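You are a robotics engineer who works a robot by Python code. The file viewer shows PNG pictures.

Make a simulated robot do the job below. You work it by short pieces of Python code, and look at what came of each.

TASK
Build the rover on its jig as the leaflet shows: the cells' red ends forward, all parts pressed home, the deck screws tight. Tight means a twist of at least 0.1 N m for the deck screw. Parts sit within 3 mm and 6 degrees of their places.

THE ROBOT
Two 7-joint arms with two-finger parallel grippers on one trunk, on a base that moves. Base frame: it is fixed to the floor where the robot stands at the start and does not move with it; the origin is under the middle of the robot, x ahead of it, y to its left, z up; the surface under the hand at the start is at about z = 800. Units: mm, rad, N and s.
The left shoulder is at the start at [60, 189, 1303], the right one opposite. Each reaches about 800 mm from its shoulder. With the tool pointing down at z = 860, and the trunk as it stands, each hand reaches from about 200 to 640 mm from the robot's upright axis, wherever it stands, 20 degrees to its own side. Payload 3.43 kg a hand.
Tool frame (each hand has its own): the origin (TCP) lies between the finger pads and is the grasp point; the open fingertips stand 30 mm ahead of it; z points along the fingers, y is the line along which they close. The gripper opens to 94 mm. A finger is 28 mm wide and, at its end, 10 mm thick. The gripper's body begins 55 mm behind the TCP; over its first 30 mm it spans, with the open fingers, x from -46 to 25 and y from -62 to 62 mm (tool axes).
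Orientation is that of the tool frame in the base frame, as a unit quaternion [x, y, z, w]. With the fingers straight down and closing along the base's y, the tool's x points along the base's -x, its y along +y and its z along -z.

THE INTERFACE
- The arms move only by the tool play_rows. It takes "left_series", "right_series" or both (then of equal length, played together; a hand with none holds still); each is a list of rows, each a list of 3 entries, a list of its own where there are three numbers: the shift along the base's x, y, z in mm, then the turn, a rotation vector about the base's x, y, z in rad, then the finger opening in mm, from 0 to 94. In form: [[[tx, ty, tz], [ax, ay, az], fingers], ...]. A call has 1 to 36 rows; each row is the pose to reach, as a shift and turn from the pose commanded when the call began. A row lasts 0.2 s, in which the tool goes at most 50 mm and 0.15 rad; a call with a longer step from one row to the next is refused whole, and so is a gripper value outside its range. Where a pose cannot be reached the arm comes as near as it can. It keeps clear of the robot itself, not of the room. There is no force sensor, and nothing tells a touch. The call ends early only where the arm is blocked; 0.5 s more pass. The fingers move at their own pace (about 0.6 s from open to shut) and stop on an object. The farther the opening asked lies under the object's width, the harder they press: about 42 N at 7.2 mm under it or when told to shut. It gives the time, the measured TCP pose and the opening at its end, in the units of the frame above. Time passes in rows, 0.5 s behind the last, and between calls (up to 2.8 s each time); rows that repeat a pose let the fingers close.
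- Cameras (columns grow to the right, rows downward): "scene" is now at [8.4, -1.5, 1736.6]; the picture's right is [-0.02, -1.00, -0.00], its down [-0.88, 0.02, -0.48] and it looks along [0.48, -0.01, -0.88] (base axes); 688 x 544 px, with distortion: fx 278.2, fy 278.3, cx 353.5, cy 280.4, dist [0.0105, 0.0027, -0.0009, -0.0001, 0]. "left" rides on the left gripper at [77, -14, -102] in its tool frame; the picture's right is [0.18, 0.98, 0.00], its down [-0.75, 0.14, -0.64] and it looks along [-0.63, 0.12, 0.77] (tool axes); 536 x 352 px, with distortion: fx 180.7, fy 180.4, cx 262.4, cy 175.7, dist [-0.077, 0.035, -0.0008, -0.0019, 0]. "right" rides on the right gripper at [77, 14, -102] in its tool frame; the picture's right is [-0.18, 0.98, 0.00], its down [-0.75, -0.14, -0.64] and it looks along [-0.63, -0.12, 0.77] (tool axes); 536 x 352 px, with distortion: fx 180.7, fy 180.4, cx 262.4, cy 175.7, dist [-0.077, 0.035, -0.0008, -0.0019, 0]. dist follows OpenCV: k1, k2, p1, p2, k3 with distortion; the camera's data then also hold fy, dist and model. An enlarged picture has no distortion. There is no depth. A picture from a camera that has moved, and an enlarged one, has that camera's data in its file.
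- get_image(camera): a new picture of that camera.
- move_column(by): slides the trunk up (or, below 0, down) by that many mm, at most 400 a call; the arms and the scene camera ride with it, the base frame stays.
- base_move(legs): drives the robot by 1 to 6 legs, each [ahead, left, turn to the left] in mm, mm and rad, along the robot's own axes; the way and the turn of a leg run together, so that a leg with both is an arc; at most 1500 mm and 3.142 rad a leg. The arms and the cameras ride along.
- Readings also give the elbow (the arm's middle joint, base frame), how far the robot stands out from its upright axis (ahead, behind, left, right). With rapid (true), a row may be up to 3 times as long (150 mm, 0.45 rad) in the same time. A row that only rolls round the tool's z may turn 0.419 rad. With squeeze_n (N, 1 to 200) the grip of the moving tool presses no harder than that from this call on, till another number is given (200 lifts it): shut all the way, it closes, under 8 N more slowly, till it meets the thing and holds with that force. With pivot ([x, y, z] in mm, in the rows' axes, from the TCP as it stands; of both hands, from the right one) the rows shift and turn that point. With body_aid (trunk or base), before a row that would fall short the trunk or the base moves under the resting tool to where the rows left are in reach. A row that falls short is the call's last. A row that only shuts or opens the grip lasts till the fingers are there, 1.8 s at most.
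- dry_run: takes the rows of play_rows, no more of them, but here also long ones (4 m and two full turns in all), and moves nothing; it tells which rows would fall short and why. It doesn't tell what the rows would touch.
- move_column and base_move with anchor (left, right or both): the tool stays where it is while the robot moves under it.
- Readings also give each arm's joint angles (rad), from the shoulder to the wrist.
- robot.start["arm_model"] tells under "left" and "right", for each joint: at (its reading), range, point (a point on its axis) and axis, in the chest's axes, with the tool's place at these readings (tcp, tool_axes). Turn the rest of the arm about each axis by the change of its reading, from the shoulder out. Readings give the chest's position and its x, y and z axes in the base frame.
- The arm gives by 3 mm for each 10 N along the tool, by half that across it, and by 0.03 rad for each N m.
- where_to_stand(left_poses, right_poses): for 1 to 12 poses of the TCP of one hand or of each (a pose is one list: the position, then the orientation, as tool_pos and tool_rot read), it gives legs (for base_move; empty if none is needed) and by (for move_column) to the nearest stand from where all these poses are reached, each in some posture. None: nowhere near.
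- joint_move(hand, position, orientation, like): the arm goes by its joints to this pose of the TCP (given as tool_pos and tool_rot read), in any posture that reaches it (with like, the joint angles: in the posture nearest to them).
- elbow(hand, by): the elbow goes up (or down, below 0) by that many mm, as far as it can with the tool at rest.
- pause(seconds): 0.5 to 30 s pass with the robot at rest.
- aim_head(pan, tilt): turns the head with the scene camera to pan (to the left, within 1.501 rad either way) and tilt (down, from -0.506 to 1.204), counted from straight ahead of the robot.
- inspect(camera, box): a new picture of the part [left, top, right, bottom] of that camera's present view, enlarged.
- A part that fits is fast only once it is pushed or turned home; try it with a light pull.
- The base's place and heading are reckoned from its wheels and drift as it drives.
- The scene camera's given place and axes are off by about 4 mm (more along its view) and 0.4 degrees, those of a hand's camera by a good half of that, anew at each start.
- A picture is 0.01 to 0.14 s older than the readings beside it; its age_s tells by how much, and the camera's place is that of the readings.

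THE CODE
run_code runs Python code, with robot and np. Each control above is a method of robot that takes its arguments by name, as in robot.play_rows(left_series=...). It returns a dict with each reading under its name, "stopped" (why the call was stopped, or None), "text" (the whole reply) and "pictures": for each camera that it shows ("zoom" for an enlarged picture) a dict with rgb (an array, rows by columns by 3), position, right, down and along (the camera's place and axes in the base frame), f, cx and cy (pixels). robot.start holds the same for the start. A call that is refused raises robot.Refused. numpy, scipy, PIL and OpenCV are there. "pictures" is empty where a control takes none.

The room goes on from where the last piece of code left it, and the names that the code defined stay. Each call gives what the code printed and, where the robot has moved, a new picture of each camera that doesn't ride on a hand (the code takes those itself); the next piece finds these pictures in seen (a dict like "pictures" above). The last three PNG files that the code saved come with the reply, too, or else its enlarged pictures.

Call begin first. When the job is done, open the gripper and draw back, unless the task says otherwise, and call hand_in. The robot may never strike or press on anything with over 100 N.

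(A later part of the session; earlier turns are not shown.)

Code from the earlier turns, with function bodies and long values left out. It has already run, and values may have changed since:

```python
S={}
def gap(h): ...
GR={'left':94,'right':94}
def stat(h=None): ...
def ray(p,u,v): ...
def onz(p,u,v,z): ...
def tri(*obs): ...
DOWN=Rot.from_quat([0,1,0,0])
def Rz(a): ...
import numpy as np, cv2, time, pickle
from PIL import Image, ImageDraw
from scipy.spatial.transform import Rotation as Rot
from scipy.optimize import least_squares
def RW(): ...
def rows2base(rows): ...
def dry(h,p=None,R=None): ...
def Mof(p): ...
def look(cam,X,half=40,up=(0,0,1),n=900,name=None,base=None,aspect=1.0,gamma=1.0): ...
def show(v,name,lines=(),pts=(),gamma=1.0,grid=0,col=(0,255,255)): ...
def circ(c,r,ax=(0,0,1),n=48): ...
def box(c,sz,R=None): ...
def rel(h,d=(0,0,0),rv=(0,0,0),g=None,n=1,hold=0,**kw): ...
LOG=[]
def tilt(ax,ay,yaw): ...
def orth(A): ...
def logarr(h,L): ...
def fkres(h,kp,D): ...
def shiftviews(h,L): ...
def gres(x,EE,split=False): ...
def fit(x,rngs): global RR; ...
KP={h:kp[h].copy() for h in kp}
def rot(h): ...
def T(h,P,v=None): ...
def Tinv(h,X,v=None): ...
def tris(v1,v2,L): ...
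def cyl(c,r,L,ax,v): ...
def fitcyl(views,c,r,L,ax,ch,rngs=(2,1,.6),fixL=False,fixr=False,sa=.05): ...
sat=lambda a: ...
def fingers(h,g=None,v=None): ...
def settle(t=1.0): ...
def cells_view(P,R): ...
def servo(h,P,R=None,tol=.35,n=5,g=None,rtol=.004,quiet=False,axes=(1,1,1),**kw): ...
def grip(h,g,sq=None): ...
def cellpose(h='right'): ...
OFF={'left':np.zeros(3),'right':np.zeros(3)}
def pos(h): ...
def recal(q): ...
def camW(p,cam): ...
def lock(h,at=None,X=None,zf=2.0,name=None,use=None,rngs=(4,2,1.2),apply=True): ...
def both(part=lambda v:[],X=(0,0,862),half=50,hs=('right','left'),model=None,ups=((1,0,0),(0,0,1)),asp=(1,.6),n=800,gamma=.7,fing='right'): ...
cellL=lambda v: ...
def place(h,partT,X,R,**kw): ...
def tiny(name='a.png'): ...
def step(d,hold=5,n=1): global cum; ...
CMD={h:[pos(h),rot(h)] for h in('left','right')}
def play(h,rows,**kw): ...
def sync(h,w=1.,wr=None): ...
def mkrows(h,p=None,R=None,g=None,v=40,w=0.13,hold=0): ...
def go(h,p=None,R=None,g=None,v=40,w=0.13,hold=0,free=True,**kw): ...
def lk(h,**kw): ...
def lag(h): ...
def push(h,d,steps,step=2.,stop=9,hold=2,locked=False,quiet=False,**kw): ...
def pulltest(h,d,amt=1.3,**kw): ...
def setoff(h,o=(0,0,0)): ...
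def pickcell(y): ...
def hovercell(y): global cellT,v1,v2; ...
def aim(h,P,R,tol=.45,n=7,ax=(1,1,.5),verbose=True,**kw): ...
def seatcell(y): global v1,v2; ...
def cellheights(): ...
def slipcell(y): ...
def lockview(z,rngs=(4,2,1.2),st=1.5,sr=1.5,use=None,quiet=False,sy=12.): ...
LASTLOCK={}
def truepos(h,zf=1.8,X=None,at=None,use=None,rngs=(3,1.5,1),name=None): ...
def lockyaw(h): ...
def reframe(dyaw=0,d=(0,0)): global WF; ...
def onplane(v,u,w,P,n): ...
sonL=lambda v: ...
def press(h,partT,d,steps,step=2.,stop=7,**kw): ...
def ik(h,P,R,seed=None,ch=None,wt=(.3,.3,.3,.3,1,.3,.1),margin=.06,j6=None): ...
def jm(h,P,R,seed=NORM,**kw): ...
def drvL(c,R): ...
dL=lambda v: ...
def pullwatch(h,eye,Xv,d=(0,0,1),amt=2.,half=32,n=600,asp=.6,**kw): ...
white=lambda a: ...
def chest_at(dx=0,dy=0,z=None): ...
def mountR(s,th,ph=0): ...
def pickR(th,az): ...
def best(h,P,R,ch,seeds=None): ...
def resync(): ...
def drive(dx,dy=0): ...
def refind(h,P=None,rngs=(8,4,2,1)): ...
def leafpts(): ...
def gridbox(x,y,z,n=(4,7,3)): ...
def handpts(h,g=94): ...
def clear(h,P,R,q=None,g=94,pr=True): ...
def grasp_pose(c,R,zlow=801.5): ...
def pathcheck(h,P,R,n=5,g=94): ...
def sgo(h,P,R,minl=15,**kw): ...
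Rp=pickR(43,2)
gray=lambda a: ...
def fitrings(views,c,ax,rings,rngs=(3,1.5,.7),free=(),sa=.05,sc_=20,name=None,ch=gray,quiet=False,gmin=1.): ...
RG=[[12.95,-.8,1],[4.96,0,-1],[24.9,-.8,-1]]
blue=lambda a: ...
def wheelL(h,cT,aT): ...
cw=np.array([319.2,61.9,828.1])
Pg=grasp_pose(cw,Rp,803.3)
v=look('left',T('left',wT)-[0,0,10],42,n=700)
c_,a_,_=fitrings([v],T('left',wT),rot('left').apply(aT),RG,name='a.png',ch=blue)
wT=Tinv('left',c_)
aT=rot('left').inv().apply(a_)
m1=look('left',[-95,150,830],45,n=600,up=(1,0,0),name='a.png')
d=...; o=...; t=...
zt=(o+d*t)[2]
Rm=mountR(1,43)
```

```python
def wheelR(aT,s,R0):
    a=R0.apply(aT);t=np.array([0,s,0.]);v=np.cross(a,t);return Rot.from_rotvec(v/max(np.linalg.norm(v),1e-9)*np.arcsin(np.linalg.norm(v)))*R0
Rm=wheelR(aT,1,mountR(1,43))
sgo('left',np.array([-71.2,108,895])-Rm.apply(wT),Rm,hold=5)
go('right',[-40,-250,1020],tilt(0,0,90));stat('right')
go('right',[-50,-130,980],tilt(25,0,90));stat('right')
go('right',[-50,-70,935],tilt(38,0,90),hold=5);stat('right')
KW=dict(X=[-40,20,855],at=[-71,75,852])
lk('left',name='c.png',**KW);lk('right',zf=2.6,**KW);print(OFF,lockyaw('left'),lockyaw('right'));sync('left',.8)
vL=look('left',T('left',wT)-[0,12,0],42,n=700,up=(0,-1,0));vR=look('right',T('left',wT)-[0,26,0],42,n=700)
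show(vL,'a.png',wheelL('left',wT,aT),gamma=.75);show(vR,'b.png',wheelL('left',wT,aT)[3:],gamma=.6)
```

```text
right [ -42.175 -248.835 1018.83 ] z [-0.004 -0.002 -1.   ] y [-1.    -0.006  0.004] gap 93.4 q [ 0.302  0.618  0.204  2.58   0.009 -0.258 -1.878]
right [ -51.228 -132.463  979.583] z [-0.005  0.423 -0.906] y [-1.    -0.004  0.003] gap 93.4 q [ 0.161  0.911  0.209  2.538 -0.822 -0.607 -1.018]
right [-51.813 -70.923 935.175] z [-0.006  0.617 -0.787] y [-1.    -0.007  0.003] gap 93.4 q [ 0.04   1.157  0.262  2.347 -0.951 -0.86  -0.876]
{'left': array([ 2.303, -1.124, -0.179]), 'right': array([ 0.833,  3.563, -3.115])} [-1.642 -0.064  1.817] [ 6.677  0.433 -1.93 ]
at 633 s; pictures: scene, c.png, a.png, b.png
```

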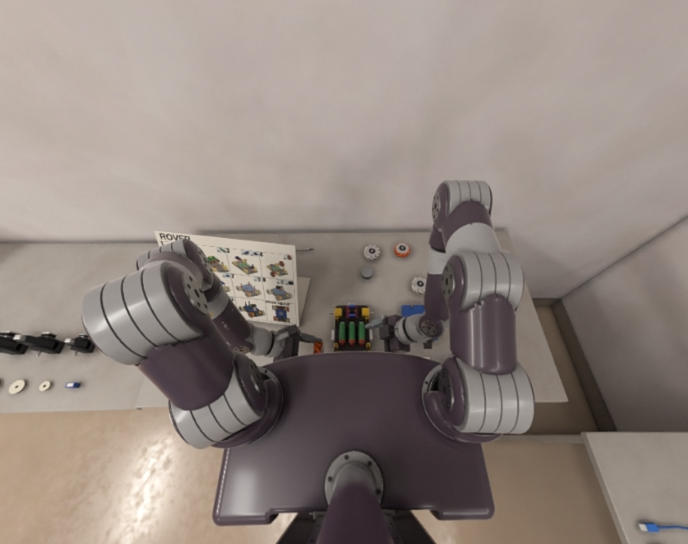

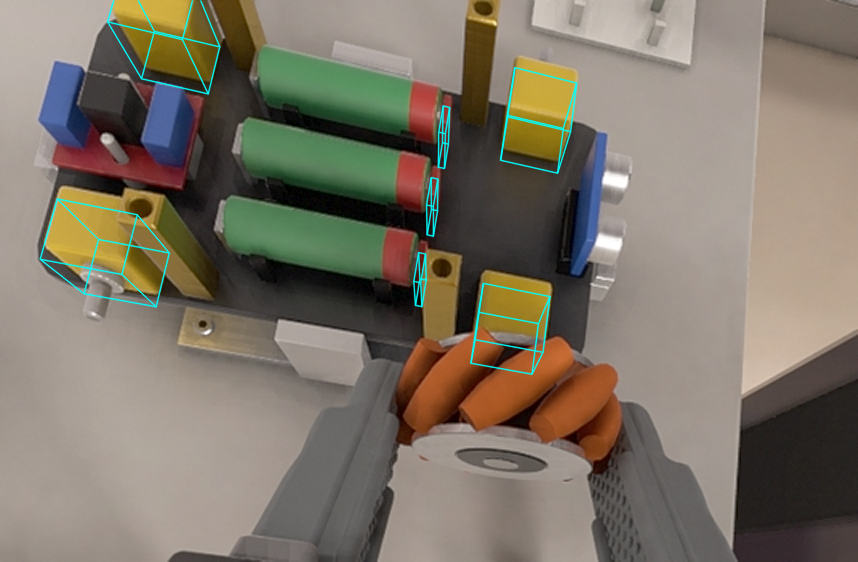

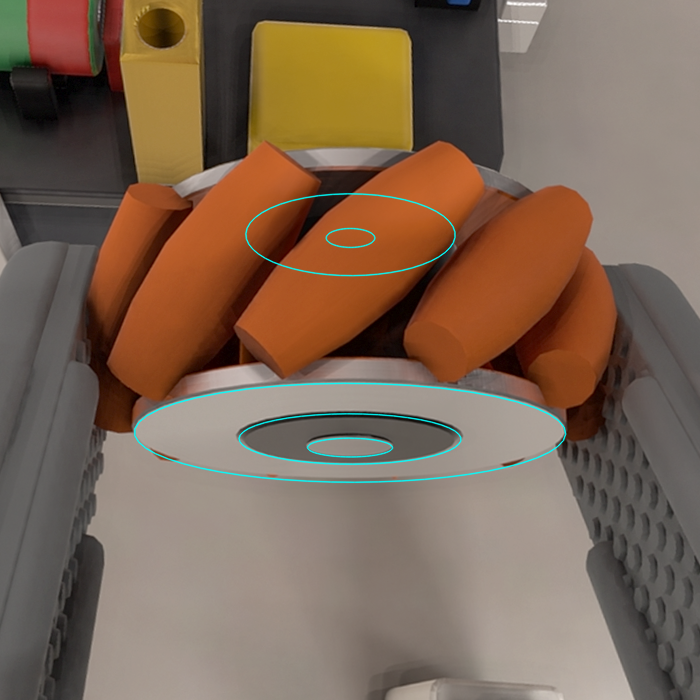

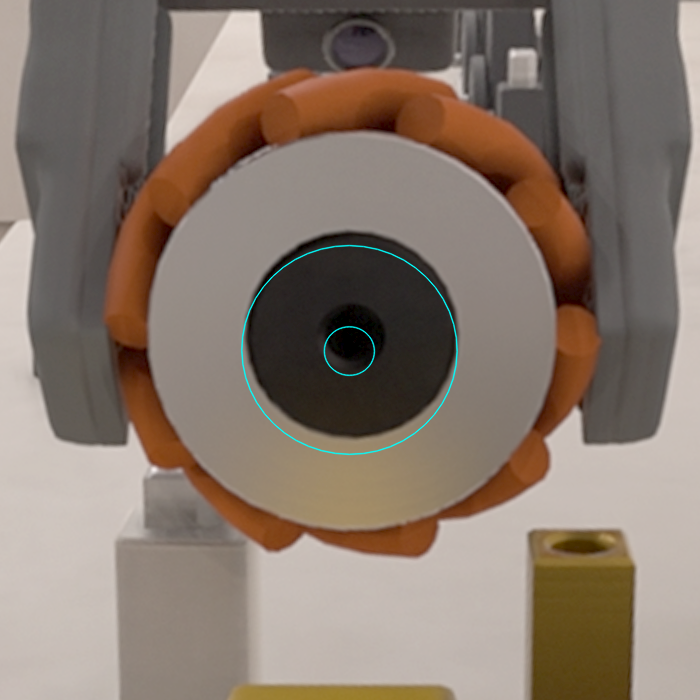

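```python
for h in('left','right'):
    a,b=fkres(h,KP[h],logarr(h,LOG[-8:]));print(h,RW().inv().apply(a).round(1).tolist(),RW().inv().apply(b).round(0)[-3:].tolist())
    a,b=fkres(h,KP[h],logarr(h,LOG));print(a.mean(0),a.std(0),b.mean(0),b.std(0))
setoff('left')
lk('left',name='c.png',rngs=(8,5,3,1.5,1),**KW);print(OFF,lockyaw('left'),LASTLOCK['left']['lockq'],LASTLOCK['left']['lock'])
lk('right',zf=2.6,name='b.png',rngs=(8,5,3,1.5,1),**KW);print(OFF,lockyaw('right'),LASTLOCK['right']['lockq'],LASTLOCK['right']['lock'])
```

```text
left [[-0.1, -0.3, 1.0], [-1.3, 1.0, -1.7], [-0.7, -1.3, -2.0], [-2.5, -1.3, -1.2], [-3.4, -0.6, -0.0], [-3.5, -1.5, 0.3], [-4.3, -1.8, 0.3], [-4.1, -1.9, 0.4]] [[3.0, 1.0, 2.0], [2.0, 2.0, 2.0], [0.0, 1.0, 3.0]]
[-0.621 -0.119  1.273] [1.039 1.032 1.261] [ 0.763 -0.933 -0.135] [1.445 1.47  1.516]
right [[0.1, -0.2, 0.2], [0.2, 0.9, -0.2], [1.5, 0.0, 1.1], [-0.3, 0.7, 0.9], [-0.2, 0.7, 0.8], [-2.0, -1.4, 1.8], [-0.4, 0.1, 3.8], [-0.2, -0.3, 3.9]] [[-1.0, -1.0, 0.0], [2.0, -0.0, 3.0], [1.0, -1.0, 4.0]]
[-0.694  0.755  0.835] [1.042 0.948 0.924] [0.139 0.11  1.248] [1.217 1.289 1.713]
{'left': array([ 2.078,  3.572, -0.953]), 'right': array([ 0.833,  3.563, -3.115])} [-0.978 -5.127  3.231] (163, np.float64(0.22250748599860815)) [ 1.396  3.961 -0.954 -0.986 -5.126  0.16   3.071]
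{'left': array([ 2.078,  3.572, -0.953]), 'right': array([ 0.754,  3.611, -3.191])} [ 7.135  0.058 -1.514] (106, np.float64(0.26965694005624474)) [-0.189 -0.856 -1.994  7.135  0.064 -0.02  -1.493]
at 633 s; pictures: c.png, b.png
```

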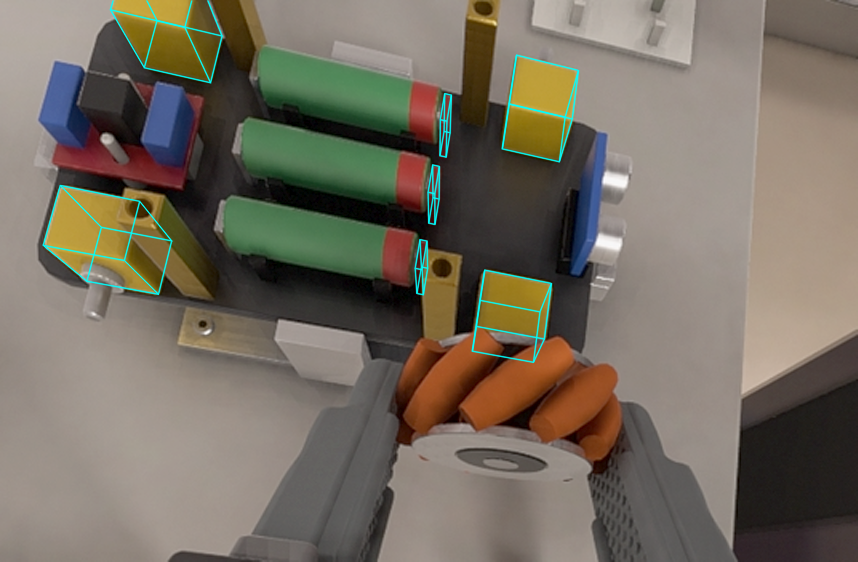

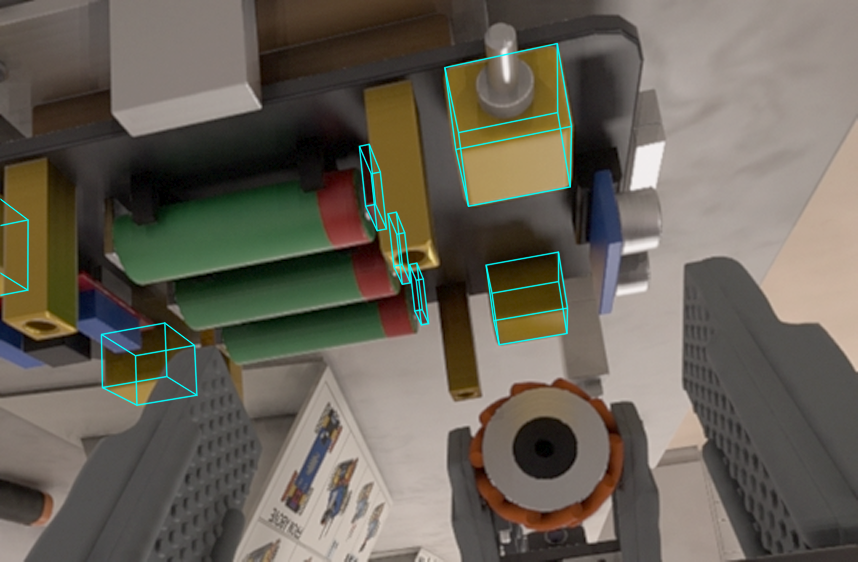

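```python
def refitFK():
    for h in('left','right'):
        L=[l for i,l in enumerate(LOG) if i==0 or l[h+'_tool_pos']!=LOG[i-1][h+'_tool_pos']]
        Q=np.array([l[h+'_joint angles'] for l in L]);w=1/np.sqrt(np.maximum(1,(np.abs(Q[:,None]-Q[None]).max(2)<.15).sum(1)/4))
        D=logarr(h,L);p0=pos(h)
        def f(kp):
            a,b=fkres(h,kp,D);return np.r_[(a*w[:,None]).ravel()/.7,(b*w[:,None]).ravel()/1.2,kp/2.5]
        KP[h]=least_squares(f,KP[h]).x;a,b=fkres(h,KP[h],D);print(h,len(L),a.std(0),b.std(0),'jump',(pos(h)-p0).round(1))
        OFF[h]=OFF[h]-(pos(h)-p0)
refitFK();print(OFF)
def fix(v):
    z=LASTLOCK[v['cam']];v['position']=z['position'].copy();M=Mof(z)@v['M0'];v['right'],v['down'],v['along']=M.T;return v
def measure_wheel(h,eye,s,KW,show_=True):
    global wT,aT,vL,vR
    c=T(h,wT);K=dict(KW);K['at']=c-[0,s*13,0]
    lk(h,rngs=(6,3,1.5,1),**K);lk(eye,zf=2.6,rngs=(6,3,1.5,1),**K);print(OFF,lockyaw(h).round(1),lockyaw(eye).round(1),LASTLOCK[h]['lockq'],LASTLOCK[eye]['lockq'])
    c=T(h,wT);vL=look(h,c-[0,s*12,0],42,n=700,up=(0,-s,0));vR=fix(look(eye,c-[0,s*26,0],42,n=700))
    c1,a1,_=fitrings([vL],c,rot(h).apply(aT),RG,ch=blue)
    c2,a2,_=fitrings([vR],c1-a1*26.5,-a1,[[12.6,0,1],[24.9,-.8,0]],sa=.003,ch=blue,free=(0,))
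    b1=c1-a1*26.5;o=vR['position'];b2=o+(c2-o)*(b1[1]-o[1])/(c2[1]-o[1]);print('bore own',b1.round(2),'eye',b2.round(2),'diff',(b2-b1).round(2))
    dz=np.array([.3*(b2-b1)[0],0,.7*(b2-b1)[2]])
    wT=Tinv(h,c1+dz);aT=rot(h).inv().apply(a1);print(wT,aT)
    if show_: Image.fromarray(np.hstack([show(vL,None,wheelL(h,wT,aT),gamma=.75),show(vR,None,wheelL(h,wT,aT)[3:],gamma=.5)])).save('a.png')
measure_wheel('left','right',1,KW)
```

```text
left 375 [0.987 0.974 0.855] [1.269 1.209 1.525] jump [2.6 1.  0.5]
right 402 [0.928 0.808 0.826] [1.183 1.302 1.439] jump [ 0.3 -0.3 -2.2]
{'left': array([-0.51 ,  2.536, -1.496]), 'right': array([ 0.428,  3.875, -0.942])}
{'left': array([-0.724,  2.655, -1.636]), 'right': array([-0.08 ,  3.483, -0.751])} [-0.4 -4.1  4.6] [7. 0. 2.] (162, np.float64(0.24022500245168232)) (111, np.float64(0.2750063911423841))
rings [-70.89 112.09 894.12] ax [ 0.001  1.    -0.005] r [12.95  4.96 24.9 ] res 0.12 [60, 60, 60]
rings [-70.45  84.99 895.96] ax [-0.001 -1.     0.008] r [12.92 24.9 ] res 0.03 [60, 60]
bore own [-70.92  85.59 894.25] eye [-70.46  85.59 895.82] diff [0.45 0.   1.56]
[-1.611 -0.134 11.975] [-0.677 -0.004 -0.736]
at 633 s; pictures: a.png
```

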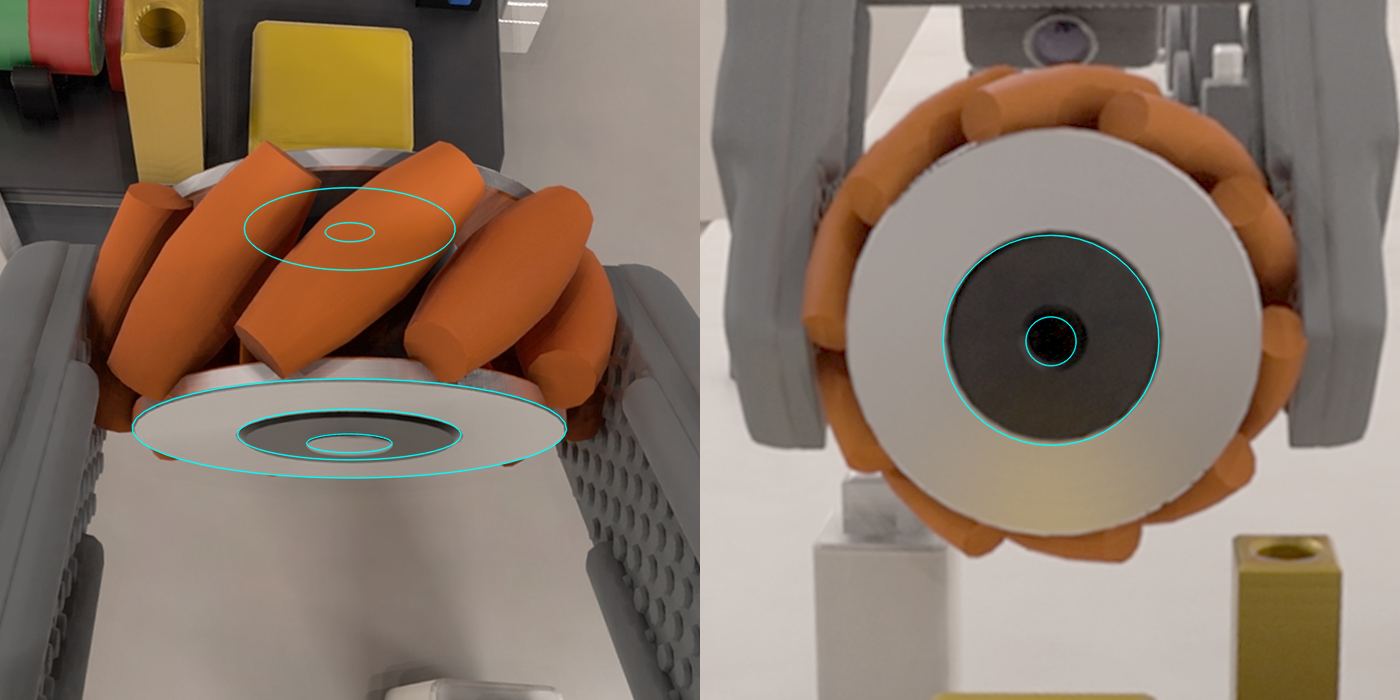

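```python
reframe(-3.5)
def boreT(): return wT-aT*26.5
AZ=851.5
def wheel_to(h,s,x_,yb,R0,KW,tol=.5,n=4):
    R=wheelR(aT,s,R0);P=np.array([x_,s*yb,AZ])-R.apply(boreT())
    m,q=pathcheck(h,P,R,g=62);print(m)
    return aim(h,P,R,tol=tol,n=n,ax=(1,.4,1),**KW)
sync('left',1)
wheel_to('left',1,-71.2,81,mountR(1,43),KW)
lk('right',zf=2.6,**KW)
c=T('left',wT);vR=fix(look('right',c-[0,26,0],42,n=700));vL=look('left',c-[0,25,0],42,n=700,up=(0,-1,0))
AX=lambda v,x_,s:[(l,(255,255,0)) for l in cyl([x_,s*67.6,AZ],2.9,12.2,[0,1,0],v)+box([x_,s*45.5,851.4],[24.8,21.8,20.6])]
a=rot('left').apply(aT)
Image.fromarray(np.hstack([show(vL,None,wheelL('left',wT,aT)+AX(vL,-71.2,1),gamma=.75),show(vR,None,wheelL('left',wT,aT)[3:]+[circ(c-a*25.7,24.9,a)]+AX(vR,-71.2,1),gamma=.6)])).save('a.png')
```

```text
{'fing': (97, 830), 'body': (75, 864), 'cam': (150, 959), 'wrist': (125, 897), 'fore': (160, 953), 'upper': (260, 1209)}
aim left [[1.0, -0.4, -0.3], [-0.3, 0.0, -0.6], [-0.4, 0.3, -1.3], [0.4, -0.3, -0.8], [1.2, 1.3, -0.5]] [-2.7  0.3 -0.1] OFF [-0.6  3.  -1.2]
at 640 s; pictures: scene, a.png
```

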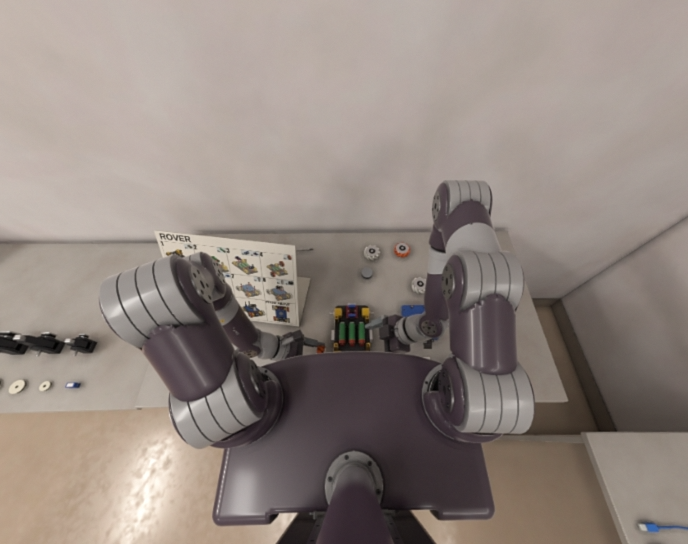

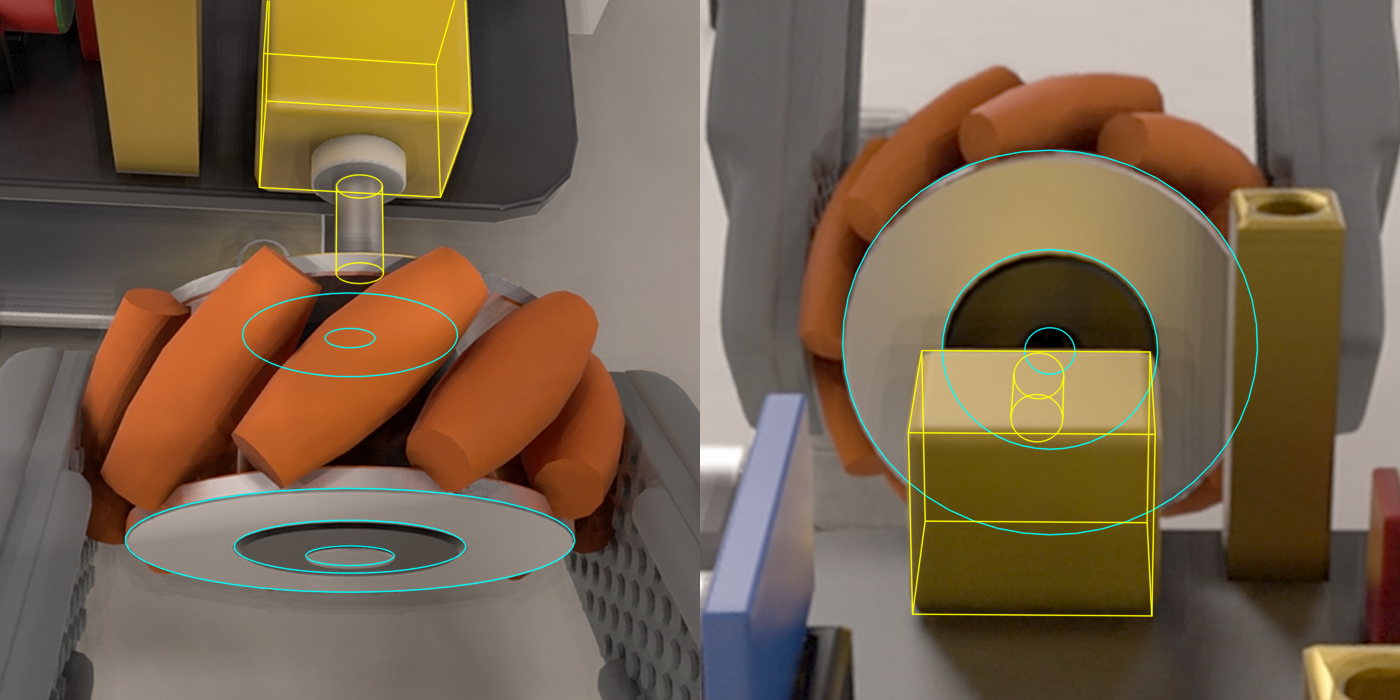

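```python
wT=wT+rot('left').inv().apply([0,0,-.45])
go('right',[-60,-120,980],tilt(20,0,90));stat('right')
go('right',[-65,-130,1000],tilt(0,0,90));go('right',[-71,-110,980],DOWN,g=0);stat('right')
go('right',[-71,-92,915],DOWN,hold=5)
KR=dict(X=[-40,-20,855],at=[-71,-75,852])
lk('right',rngs=(7,4,2,1),**KR);sync('right');print(OFF)
go('right',[-71.2,-89,874],DOWN,v=8,hold=4);lk('right',name='c.png',**KR);sync('right',.7)
v=look('right',[-71,-74,852],30,n=600,up=(1,0,0));show(v,'a.png',AX(v,-71.2,-1)+[(l,(255,0,255)) for l in fingers('right')],gamma=.7);stat('right')
```

```text
right [ -57.797 -115.769  975.709] z [ 0.004  0.344 -0.939] y [-1.    -0.    -0.005] gap 93.4 q [-0.002  0.864  0.274  2.55  -0.606 -0.648 -1.052]
Traceback (most recent call last):
  File "code89", line 4, in <module>
    go('right',[-65,-130,1000],tilt(0,0,90));go('right',[-71,-110,980],DOWN,g=0);stat('right')
                                             ~~^^^^^^^^^^^^^^^^^^^^^^^^^^^^^^^^^
  File "code44", line 16, in go
    if not t.startswith('every row'): raise RuntimeError('not moved: '+t)
                                      ^^^^^^^^^^^^^^^^^^^^^^^^^^^^^^^^^^^
RuntimeError: not moved: right hand would fall short: row 2, 3, 4, 5, 6, 7, 8 (row 2: the arm would meet the robot's body; short by 2.0 mm and 0.087 rad; the last pose is in reach with the trunk moved by 50.0 mm; with body_aid the robot looks for a place from which the rows are in reach)
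at 642 s; pictures: scene
```

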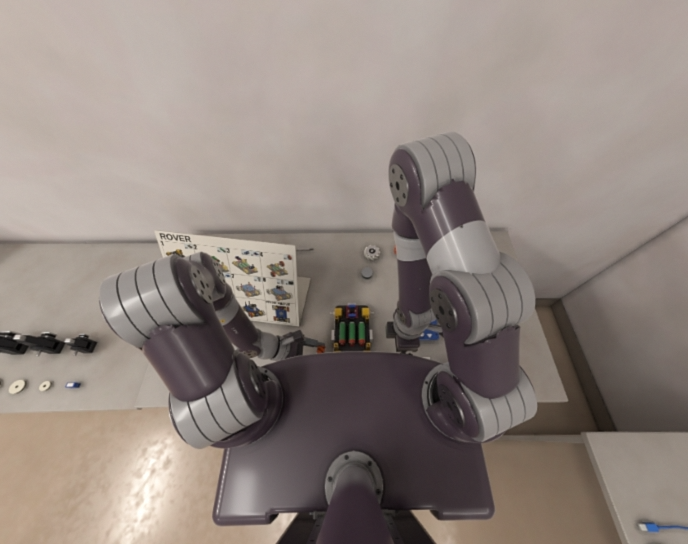

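```python
go('right',[-65,-130,930],tilt(0,0,90),g=0)
print(dry('right',[-71,-110,925],DOWN))
go('right',[-71,-110,925],DOWN,g=0);stat('right')
go('right',[-71,-92,915],DOWN,hold=5)
KR=dict(X=[-40,-20,855],at=[-71,-75,852])
lk('right',rngs=(7,4,2,1),**KR);sync('right');print(OFF)
go('right',[-71.2,-89,874],DOWN,v=8,hold=4);lk('right',name='c.png',**KR);sync('right',.7)
v=look('right',[-71,-74,852],30,n=600,up=(1,0,0));show(v,'a.png',AX(v,-71.2,-1)+[(l,(255,0,255)) for l in fingers('right')],gamma=.7);stat('right')
```

```text
every row is in reach
right [ -70.159 -103.879  922.242] z [-0.    -0.009 -1.   ] y [ 0.009  1.    -0.009] gap 0.2 q [-0.483  0.906  0.45   2.328  0.016 -0.539  0.489]
{'left': array([-0.629,  3.039, -1.213]), 'right': array([-0.985, -1.002, -0.482])}
right [-69.649 -88.945 873.035] z [-0.    -0.004 -1.   ] y [ 0.006  1.    -0.004] gap 0.2 q [-0.565  1.068  0.468  2.15   0.007 -0.543  0.576]
at 650 s; pictures: scene, c.png, a.png
```

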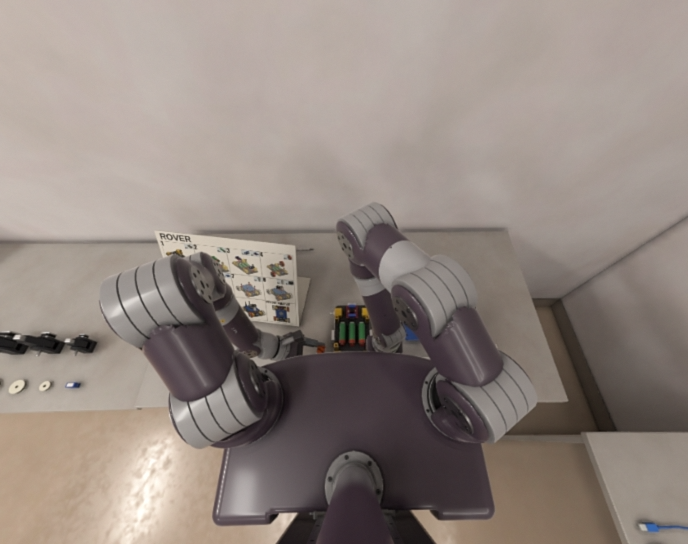

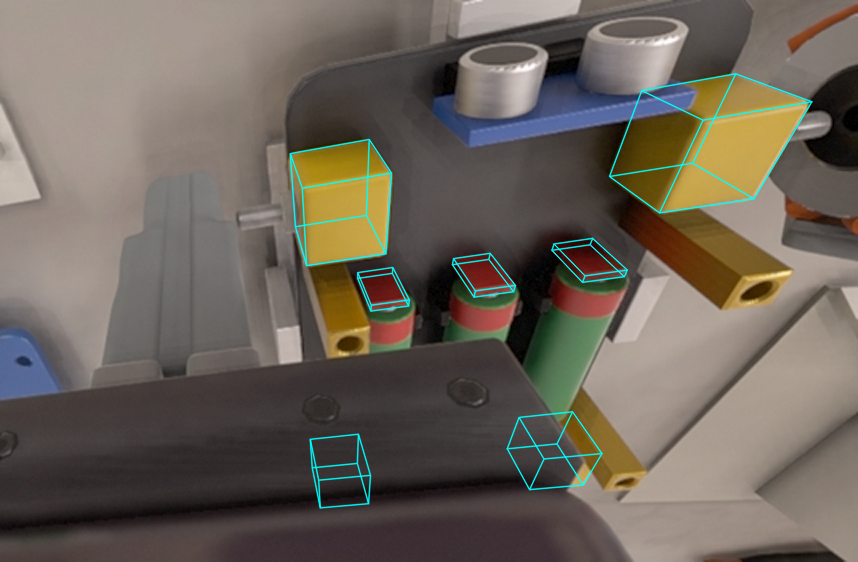

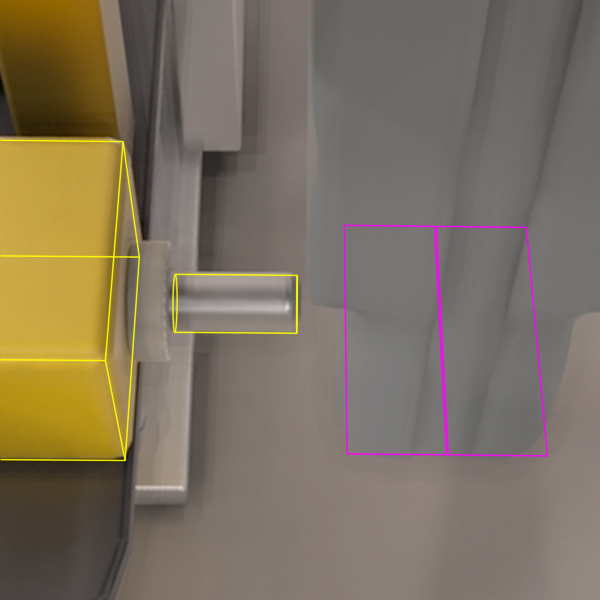

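```python
go('right',[-71.2,-84.5,874],DOWN,v=3,hold=3);lk('right',**KR);print(pos('right'))
lk('left',**KW);sync('left',.6)
wheel_to('left',1,-71.2,77,mountR(1,43),KW,tol=.5,n=5)
def pinch(h,o,s,steps,step,stop,K,partT):
    for i in range(steps):
        S['bad']=False;f=max(0,lag(h)[1]*s)
        # the rest advances with the load
        want=.6*f;rel(o,(0,s*(want-PIN['adv']),0),hold=0) if abs(want-PIN['adv'])>.6 else None
        if abs(want-PIN['adv'])>.6: PIN['adv']=want
        rel(h,(0,-s*step,0),hold=2);p_fk=pos(h);o0=OFF[h].copy();t=truepos(h,**K)
        print('pinch',i,'bore',(T(h,partT)+t-p_fk).round(1),'lag',lag(h).round(1),'chassis',(p_fk-t).round(1),'yaw',lockyaw(h)[2].round(0),'rest lag',lag(o).round(1),'gap',gap(h))
        if S['bad'] or lag(h)[1]*s>stop: break
PIN={'adv':0}
pinch('left','right',1,6,1.5,2.5,KW,boreT())
lk('right',**KR);v=look('right',[-71,72,852],28,n=700,name='a.png',gamma=.6)
```

```text
[-70.877 -85.292 874.01 ]
{'fing': (97, 830), 'body': (75, 864), 'cam': (149, 959), 'wrist': (125, 897), 'fore': (159, 952), 'upper': (256, 1207)}
aim left [[-0.3, 0.0, 1.1], [-0.4, -0.2, 0.4]] [ 6.8  0.6 -0.9] OFF [-1.7  0.5 -0.8]
pinch 0 bore [-71.8  75.  851.8] lag [-0.5 -0.8  0.7] chassis [-0.  -0.4  0.4] yaw -5.0 rest lag [ 0.2 -0.8  0. ] gap 59.2
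pinch 1 bore [-71.8  74.4 852.1] lag [-0.6  0.1  0.8] chassis [-0.2 -0.4  0.1] yaw -4.0 rest lag [ 0.2 -0.8  0. ] gap 59.2
pinch 2 bore [-71.8  73.  851.5] lag [-1.3 -0.4 -0.3] chassis [-1.2 -1.  -0.1] yaw -10.0 rest lag [-0.2 -1.1  0.2] gap 59.2
pinch 3 bore [-71.4  71.4 851.6] lag [-0.9 -0.4 -0.1] chassis [-1.1 -0.9 -0. ] yaw -14.0 rest lag [ 0.4 -0.8  0.6] gap 59.2
pinch 4 bore [-71.2  69.3 851.7] lag [-1.1 -1.3  0. ] chassis [-1.6 -1.3  0.1] yaw -16.0 rest lag [-0.2 -1.2  0.2] gap 59.2
pinch 5 bore [-71.2  68.  851.8] lag [-0.9 -0.9  0.1] chassis [-1.5 -1.1  0.1] yaw -15.0 rest lag [-0.2 -1.2  0.2] gap 59.2
at 658 s; pictures: scene, a.png
```

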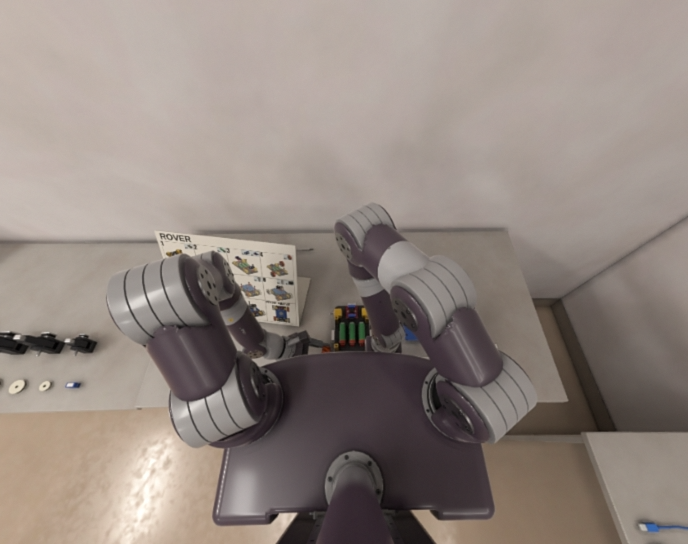

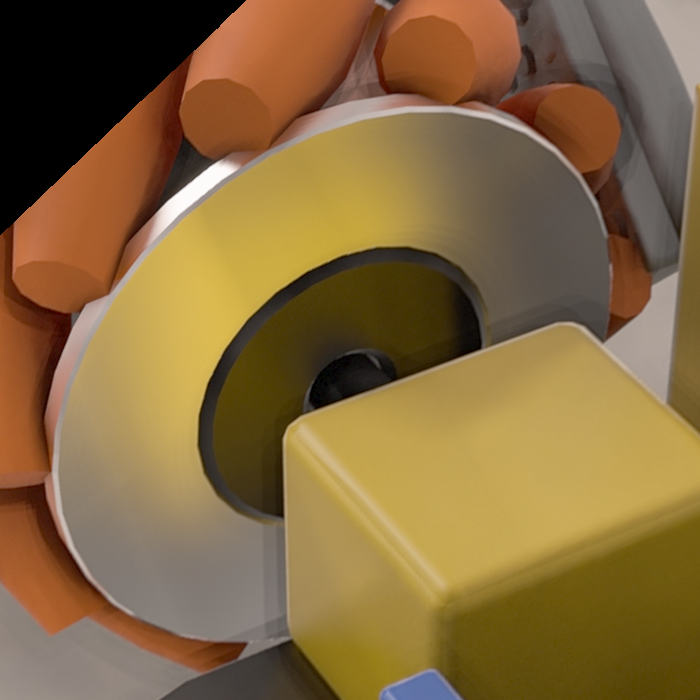

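```python
pinch('left','right',1,12,1.5,5.3,KW,boreT())
lk('left',**KW)
v=look('left',[-71,62,852],32,n=700,up=(0,-1,0));show(v,'a.png',wheelL('left',wT,aT)+AX(v,-71.2,1),gamma=.7)
```

```text
pinch 0 bore [-71.   65.7 851.2] lag [-1.  -1.8 -0.3] chassis [-1.6 -1.2  0.4] yaw -17.0 rest lag [ 0.4  0.7 -0.1] gap 59.2
pinch 1 bore [-70.6  63.7 851.6] lag [-0.3 -2.2 -0.1] chassis [-1.4 -1.1  0.1] yaw -16.0 rest lag [ 0.2  0.7 -0.1] gap 59.2
pinch 2 bore [-70.7  62.3 851.8] lag [-0.5 -2.1  0.1] chassis [-1.5 -1.   0. ] yaw -15.0 rest lag [ 0.3  0.6 -0.1] gap 59.2
pinch 3 bore [-71.   61.5 851.6] lag [ 0.3 -0.8  0.1] chassis [-0.1 -0.4  0. ] yaw -6.0 rest lag [ 0.4  0.9 -0.1] gap 59.2
pinch 4 bore [-70.9  61.5 851.6] lag [-0.5  0.3 -0. ] chassis [-1.  -0.8  0. ] yaw -6.0 rest lag [0.7 0.9 0.4] gap 59.2
pinch 5 bore [-70.9  61.4 851.5] lag [-1.2  1.7 -0.1] chassis [-1.6 -0.8  0.1] yaw -11.0 rest lag [ 0.5  1.3 -0.2] gap 59.2
pinch 6 bore [-70.9  61.4 851.5] lag [-0.4  3.6 -0.2] chassis [-0.7 -0.5 -0.2] yaw -13.0 rest lag [ 0.2  0.3 -0.3] gap 59.2
pinch 7 bore [-70.9  61.4 851.5] lag [-1.9  2.4 -1.2] chassis [-2.3 -3.  -1.2] yaw -10.0 rest lag [ 0.2 -2.2 -1.4] gap 59.2
pinch 8 bore [-70.9  61.5 851.6] lag [-0.2  4.7 -0.4] chassis [-0.5 -2.3 -0.6] yaw -10.0 rest lag [ 1.1 -1.  -0.8] gap 59.2
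pinch 9 bore [-70.9  61.4 851.7] lag [-0.2  6.2 -0.8] chassis [-0.7 -2.2 -1.1] yaw -11.0 rest lag [ 1.  -1.9 -1.4] gap 59.2
at 666 s; pictures: scene, a.png
```

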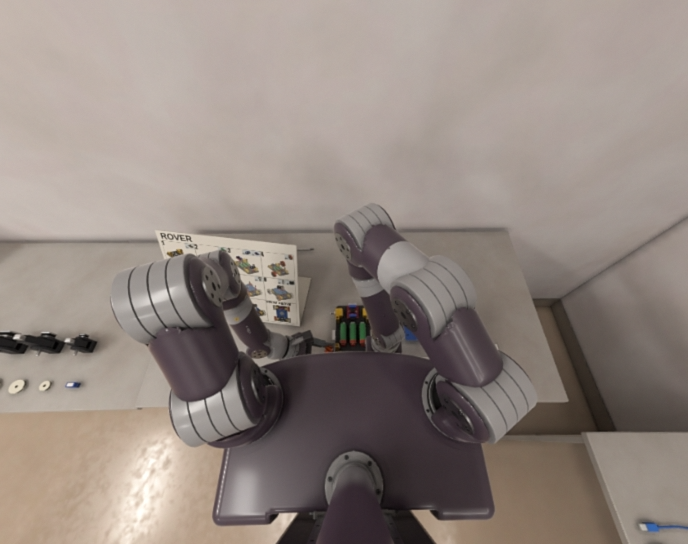

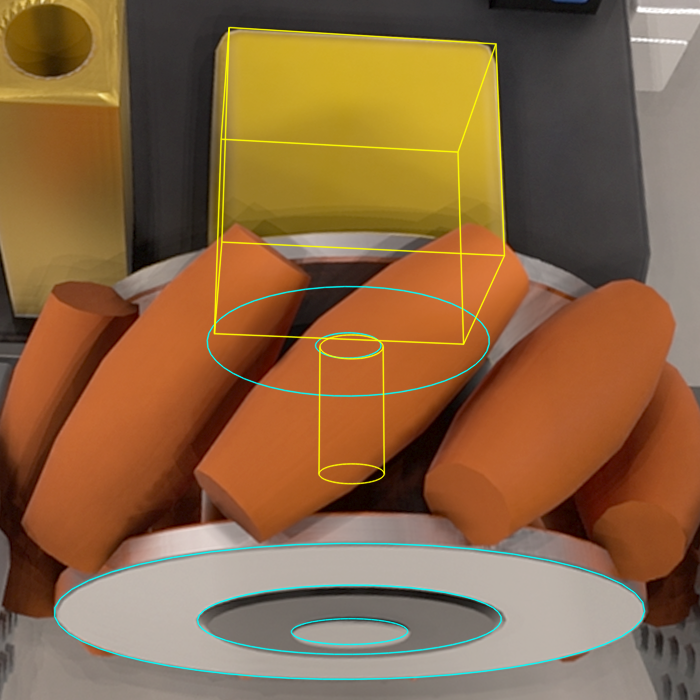

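```python
def rep_w(h,K,t=''):
    p_fk=pos(h);tp=truepos(h,**K);print(t,'bore',(T(h,boreT())+tp-p_fk).round(1),'lag',lag(h).round(1),'chassis',(p_fk-tp).round(1),'yaw',lockyaw(h)[2].round(0));return (T(h,boreT())+tp-p_fk)
def ease_pull(h,o,s,K,back,pull=3.):
    rel(h,(0,s*back/2,0),hold=1);rel(o,(0,-s*PIN['adv']/2,0),hold=1);rel(h,(0,s*back/2,0),hold=1);rel(o,(0,-s*PIN['adv']/2,0),hold=2);PIN['adv']=0
    rep_w(h,K,'eased')
    for i in range(3):
        rel(h,(0,s*pull/3,0),hold=2);b=rep_w(h,K,'pull')
    return b
ease_pull('left','right',1,KW,7.5,4.5)
v=look('left',[-71,62,852],32,n=500,up=(0,-1,0),name='a.png',gamma=.7)
```

```text
eased bore [-71.   61.4 851.6] lag [-0.5  1.7  0.2] chassis [-0.8  0.7  0.1] yaw -9.0
pull bore [-71.   61.4 851.5] lag [-0.5  0.2  0.3] chassis [-0.9  0.7  0.3] yaw -6.0
pull bore [-71.   61.4 851.5] lag [ 2.  -2.2 -0.4] chassis [ 1.5 -0.2 -0.3] yaw -5.0
pull bore [-71.1  61.4 851.4] lag [ 2.5 -2.4 -0.4] chassis [ 2.   1.2 -0.2] yaw 2.0
at 671 s; pictures: scene, a.png
```

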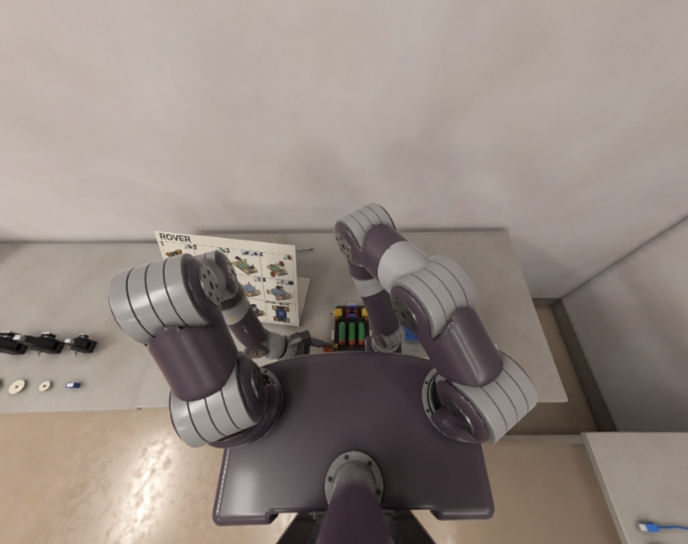

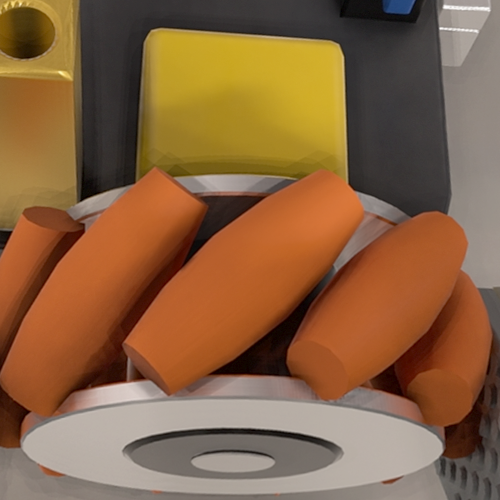

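```python
rel('left',(0,-2.4,0),hold=2)
grip('left',76)
def retreat(h,d=45):
    go(h,CMD[h][0]-CMD[h][1].apply([0,0,d]),v=10)
retreat('left',30);go('left',CMD['left'][0]+[0,0,50])
rel('right',(0,-8,0),n=2);go('right',[-71,-100,925],v=15);go('right',[20,-100,960]);go('right',[20,0,1000],DOWN,g=94,hold=5)
lk('right',rngs=(6,3,1.5,1),zf=2.0,name='a.png');print(OFF,lockyaw('right'));sync('right')
```

```text
grip left 76 -> 75.9
{'left': array([-1.073,  2.778,  0.32 ]), 'right': array([-0.288,  0.495,  0.526])} [-0.054  0.442  0.488]
at 679 s; pictures: scene, a.png
```

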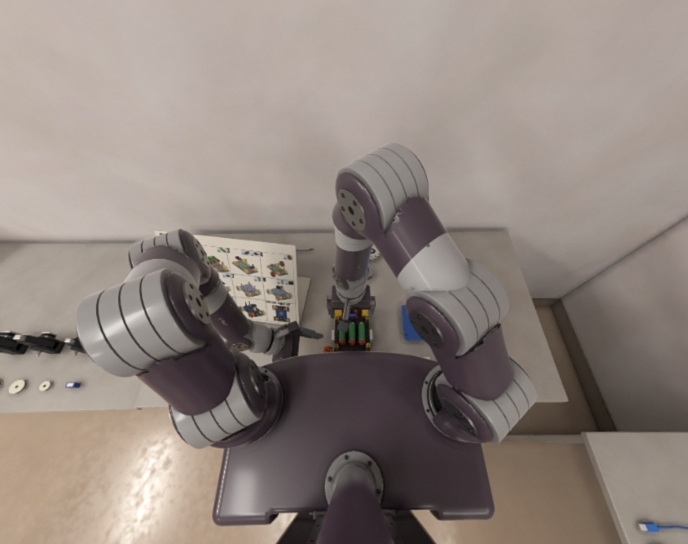

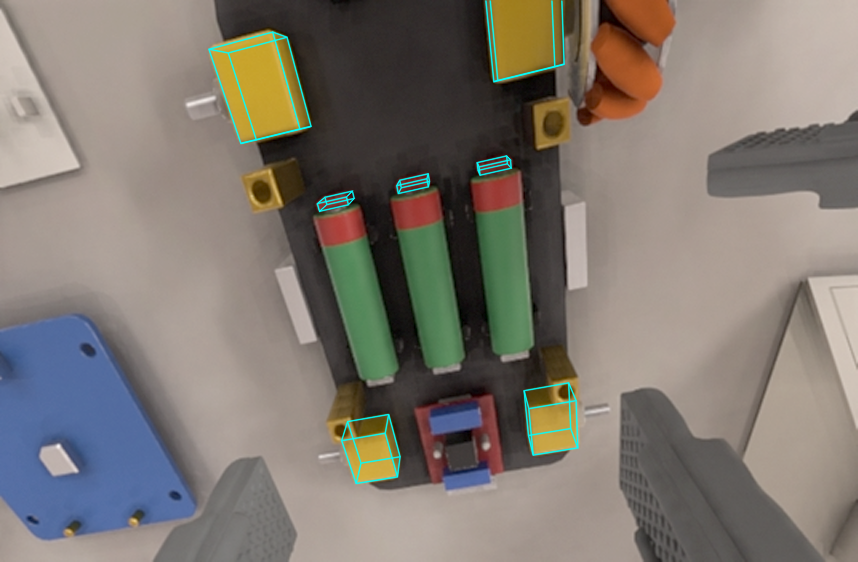

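```python
def view_wheel(h,c,az0,azp,th=43):
    global cw,Rp
    setoff(h);c=np.array(c,float)
    sgo(h,c+Rz(az0).apply([-120,0,170]),tilt(0,0,az0),g=94)
    sgo(h,c+Rz(az0).apply([-60,0,105]),pickR(25,az0),hold=6)
    w1=look(h,c-[0,0,8],42,up=(1,0,0),n=600)
    Rp=pickR(th,azp);Pg=grasp_pose(c,Rp)
    sgo(h,Pg+Rz(az0).apply([-30,0,70]),pickR(th,az0));sgo(h,Pg+Rz(azp).apply([-22,0,50]),Rp,hold=6);stat(h)
    w2=look(h,c-[0,0,8],42,n=600)
    # coarse: the dark hub's centroid
    obs=[]
    for v in(w1,w2):
        g=v['rgb'].astype(float);m=((g.max(2)<np.percentile(g.max(2),50)*.45)&(sat(g)<14)).astype(np.uint8)
        m=cv2.morphologyEx(m,cv2.MORPH_OPEN,np.ones((5,5),np.uint8));n,l,st,ce=cv2.connectedComponentsWithStats(m);k=1+st[1:,4].argmax()
        obs.append((v,st[k,0]+st[k,2]/2,st[k,1]+st[k,3]/2))
    c0,e=tri(*obs);print('coarse',c0,e)
    cw,aw,_=fitrings([w1,w2],c0,[0,0,1],RG,sa=.002,name='a.png',ch=blue)
view_wheel('right',[346,-200,828],-2,-10)
```

```text
right [ 315.193 -196.178  884.195] z [ 0.677 -0.116 -0.727] y [0.173 0.985 0.004] gap 94.1 q [-0.037  1.319  0.213  1.405  0.284 -0.56  -0.075]
coarse [ 349.875 -197.217  827.396] [0.003 0.003]
rings [ 350.18 -197.15  828.59] ax [ 0.007 -0.     1.   ] r [12.95  4.96 24.9 ] res 0.11 [60, 60, 60, 60, 60, 60]
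at 686 s; pictures: scene, a.png
```

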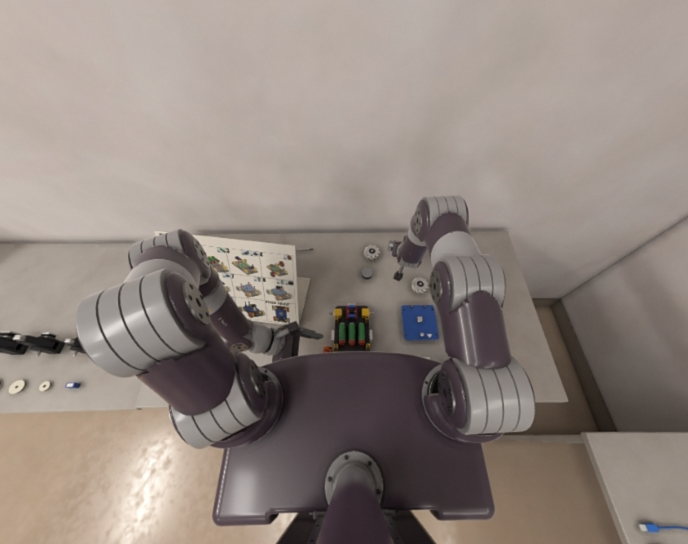

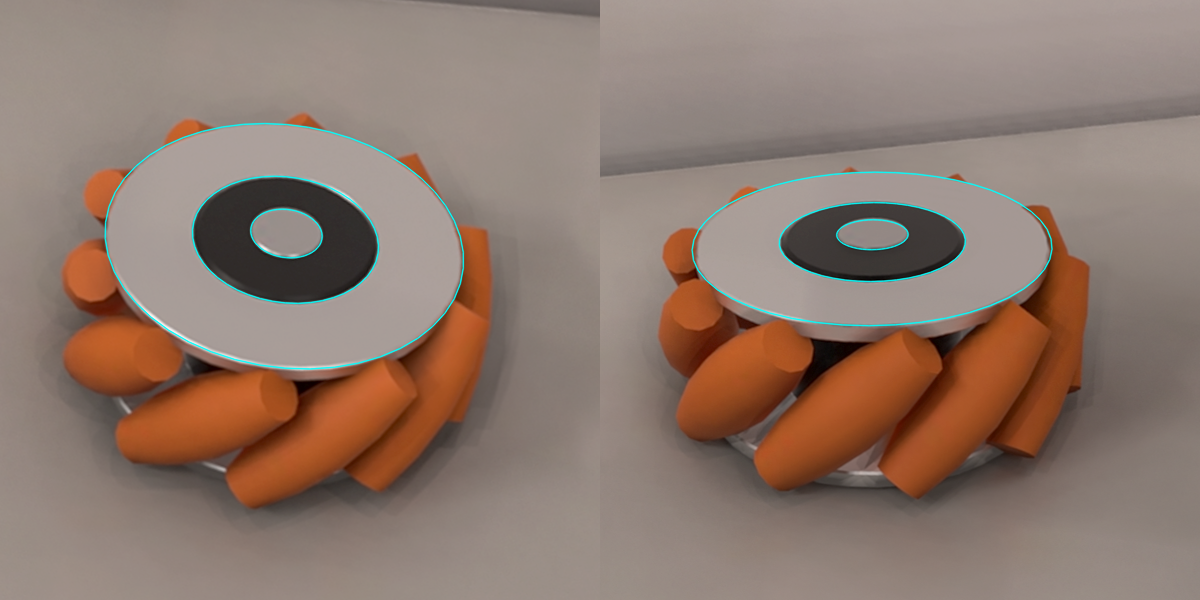

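```python
def pick_wheel(h):
    global wT,aT
    Pg=grasp_pose(cw,Rp,cw[2]-24.8);sync(h,.5)
    sgo(h,Pg+[0,0,22],Rp,v=12,hold=3);sync(h,.5)
    sgo(h,Pg,Rp,v=6,hold=3);print(lag(h));assert lag(h)[2]<2.5
    grip(h,0,200);settle(.5);assert 57<gap(h)<62
    wT=Tinv(h,cw);aT=rot(h).inv().apply([0,0,1])
    go(h,CMD[h][0]+[0,0,25],v=6,hold=4)
    v=look(h,T(h,wT)-[0,0,10],42,n=600);wT[1]=0
    c_,a_,_=fitrings([v],T(h,wT),rot(h).apply(aT),RG,name='a.png',ch=blue);print(wT,Tinv(h,c_),aT,rot(h).inv().apply(a_))
    wT=Tinv(h,c_);aT=rot(h).inv().apply(a_)
def roll(h,a,step=.35):
    n=int(np.ceil(abs(a)/step));ax=CMD[h][1].apply([0,0,1])
    rows=[[[0,0,0],(ax*a*(i+1)/n).tolist(),GR[h]] for i in range(n)]
    t=robot.dry_run(**{h+'_series':rows2base(rows)})['text']
    if not t.startswith('every row'): raise RuntimeError(t)
    play(h,rows)
pick_wheel('right')
sgo('right',[300,-195,930],pickR(43,-1));sgo('right',[220,-170,990],tilt(0,0,3));stat('right')
sgo('right',[130,-120,1010],DOWN);sgo('right',[130,-120,1010],tilt(0,0,-90));stat('right')
sgo('right',[90,-110,980],mountR(-1,65));stat('right')
Rm=wheelR(aT,-1,mountR(-1,43));sgo('right',np.array([71.2,-108,895])-Rm.apply(wT),Rm,hold=5);stat('right')
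sgo('left',[-30,80,965],mountR(1,52),g=94);stat('left');print(S['text'][-420:-280])
```

```text
[-2.395  0.044 -1.54 ]
grip right 0 -> 60.1
rings [ 355.15 -196.86  852.71] ax [-0.012  0.002  1.   ] r [12.95  4.96 24.9 ] res 0.05 [60, 60, 43]
[-4.22   0.    12.805] [-5.429  0.562 15.768] [-0.681  0.002 -0.732] [-0.675  0.002 -0.738]
right [ 220.536 -168.67   990.465] z [ 0.006 -0.001 -1.   ] y [-0.054  0.999 -0.001] gap 60.0 q [-0.04   1.018  0.045  1.6   -0.003  0.471  0.   ]
right [ 129.591 -118.17  1010.402] z [-0.005 -0.006 -1.   ] y [ 1.     0.004 -0.005] gap 60.0 q [-0.195  0.759  0.202  1.915 -0.021  0.271  1.794]
right [  87.789 -107.98   979.624] z [-0.002  0.422 -0.907] y [ 1.     0.    -0.002] gap 60.0 q [0.019 0.565 0.75  1.703 1.3   0.452 0.29 ]
right [  69.548 -114.577  908.585] z [ 0.005  0.733 -0.68 ] y [ 1.    -0.004  0.004] gap 60.0 q [ 0.253  0.908  0.876  1.37   1.347  0.82  -0.023]
left [-30.111  78.838 965.447] z [-0.004 -0.62  -0.785] y [-1.     0.003  0.003] gap 94.2 q [ 0.07   0.239  1.398  1.604  1.611  0.665 -0.159]
 1.37, 1.347, 0.82, -0.023]
right_elbow: [578.7, -275.4, 1321.9]
left joints allow a turn about the tool's z of: [2.967, -3.665]
trunk trave
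at 705 s; pictures: scene, a.png
```

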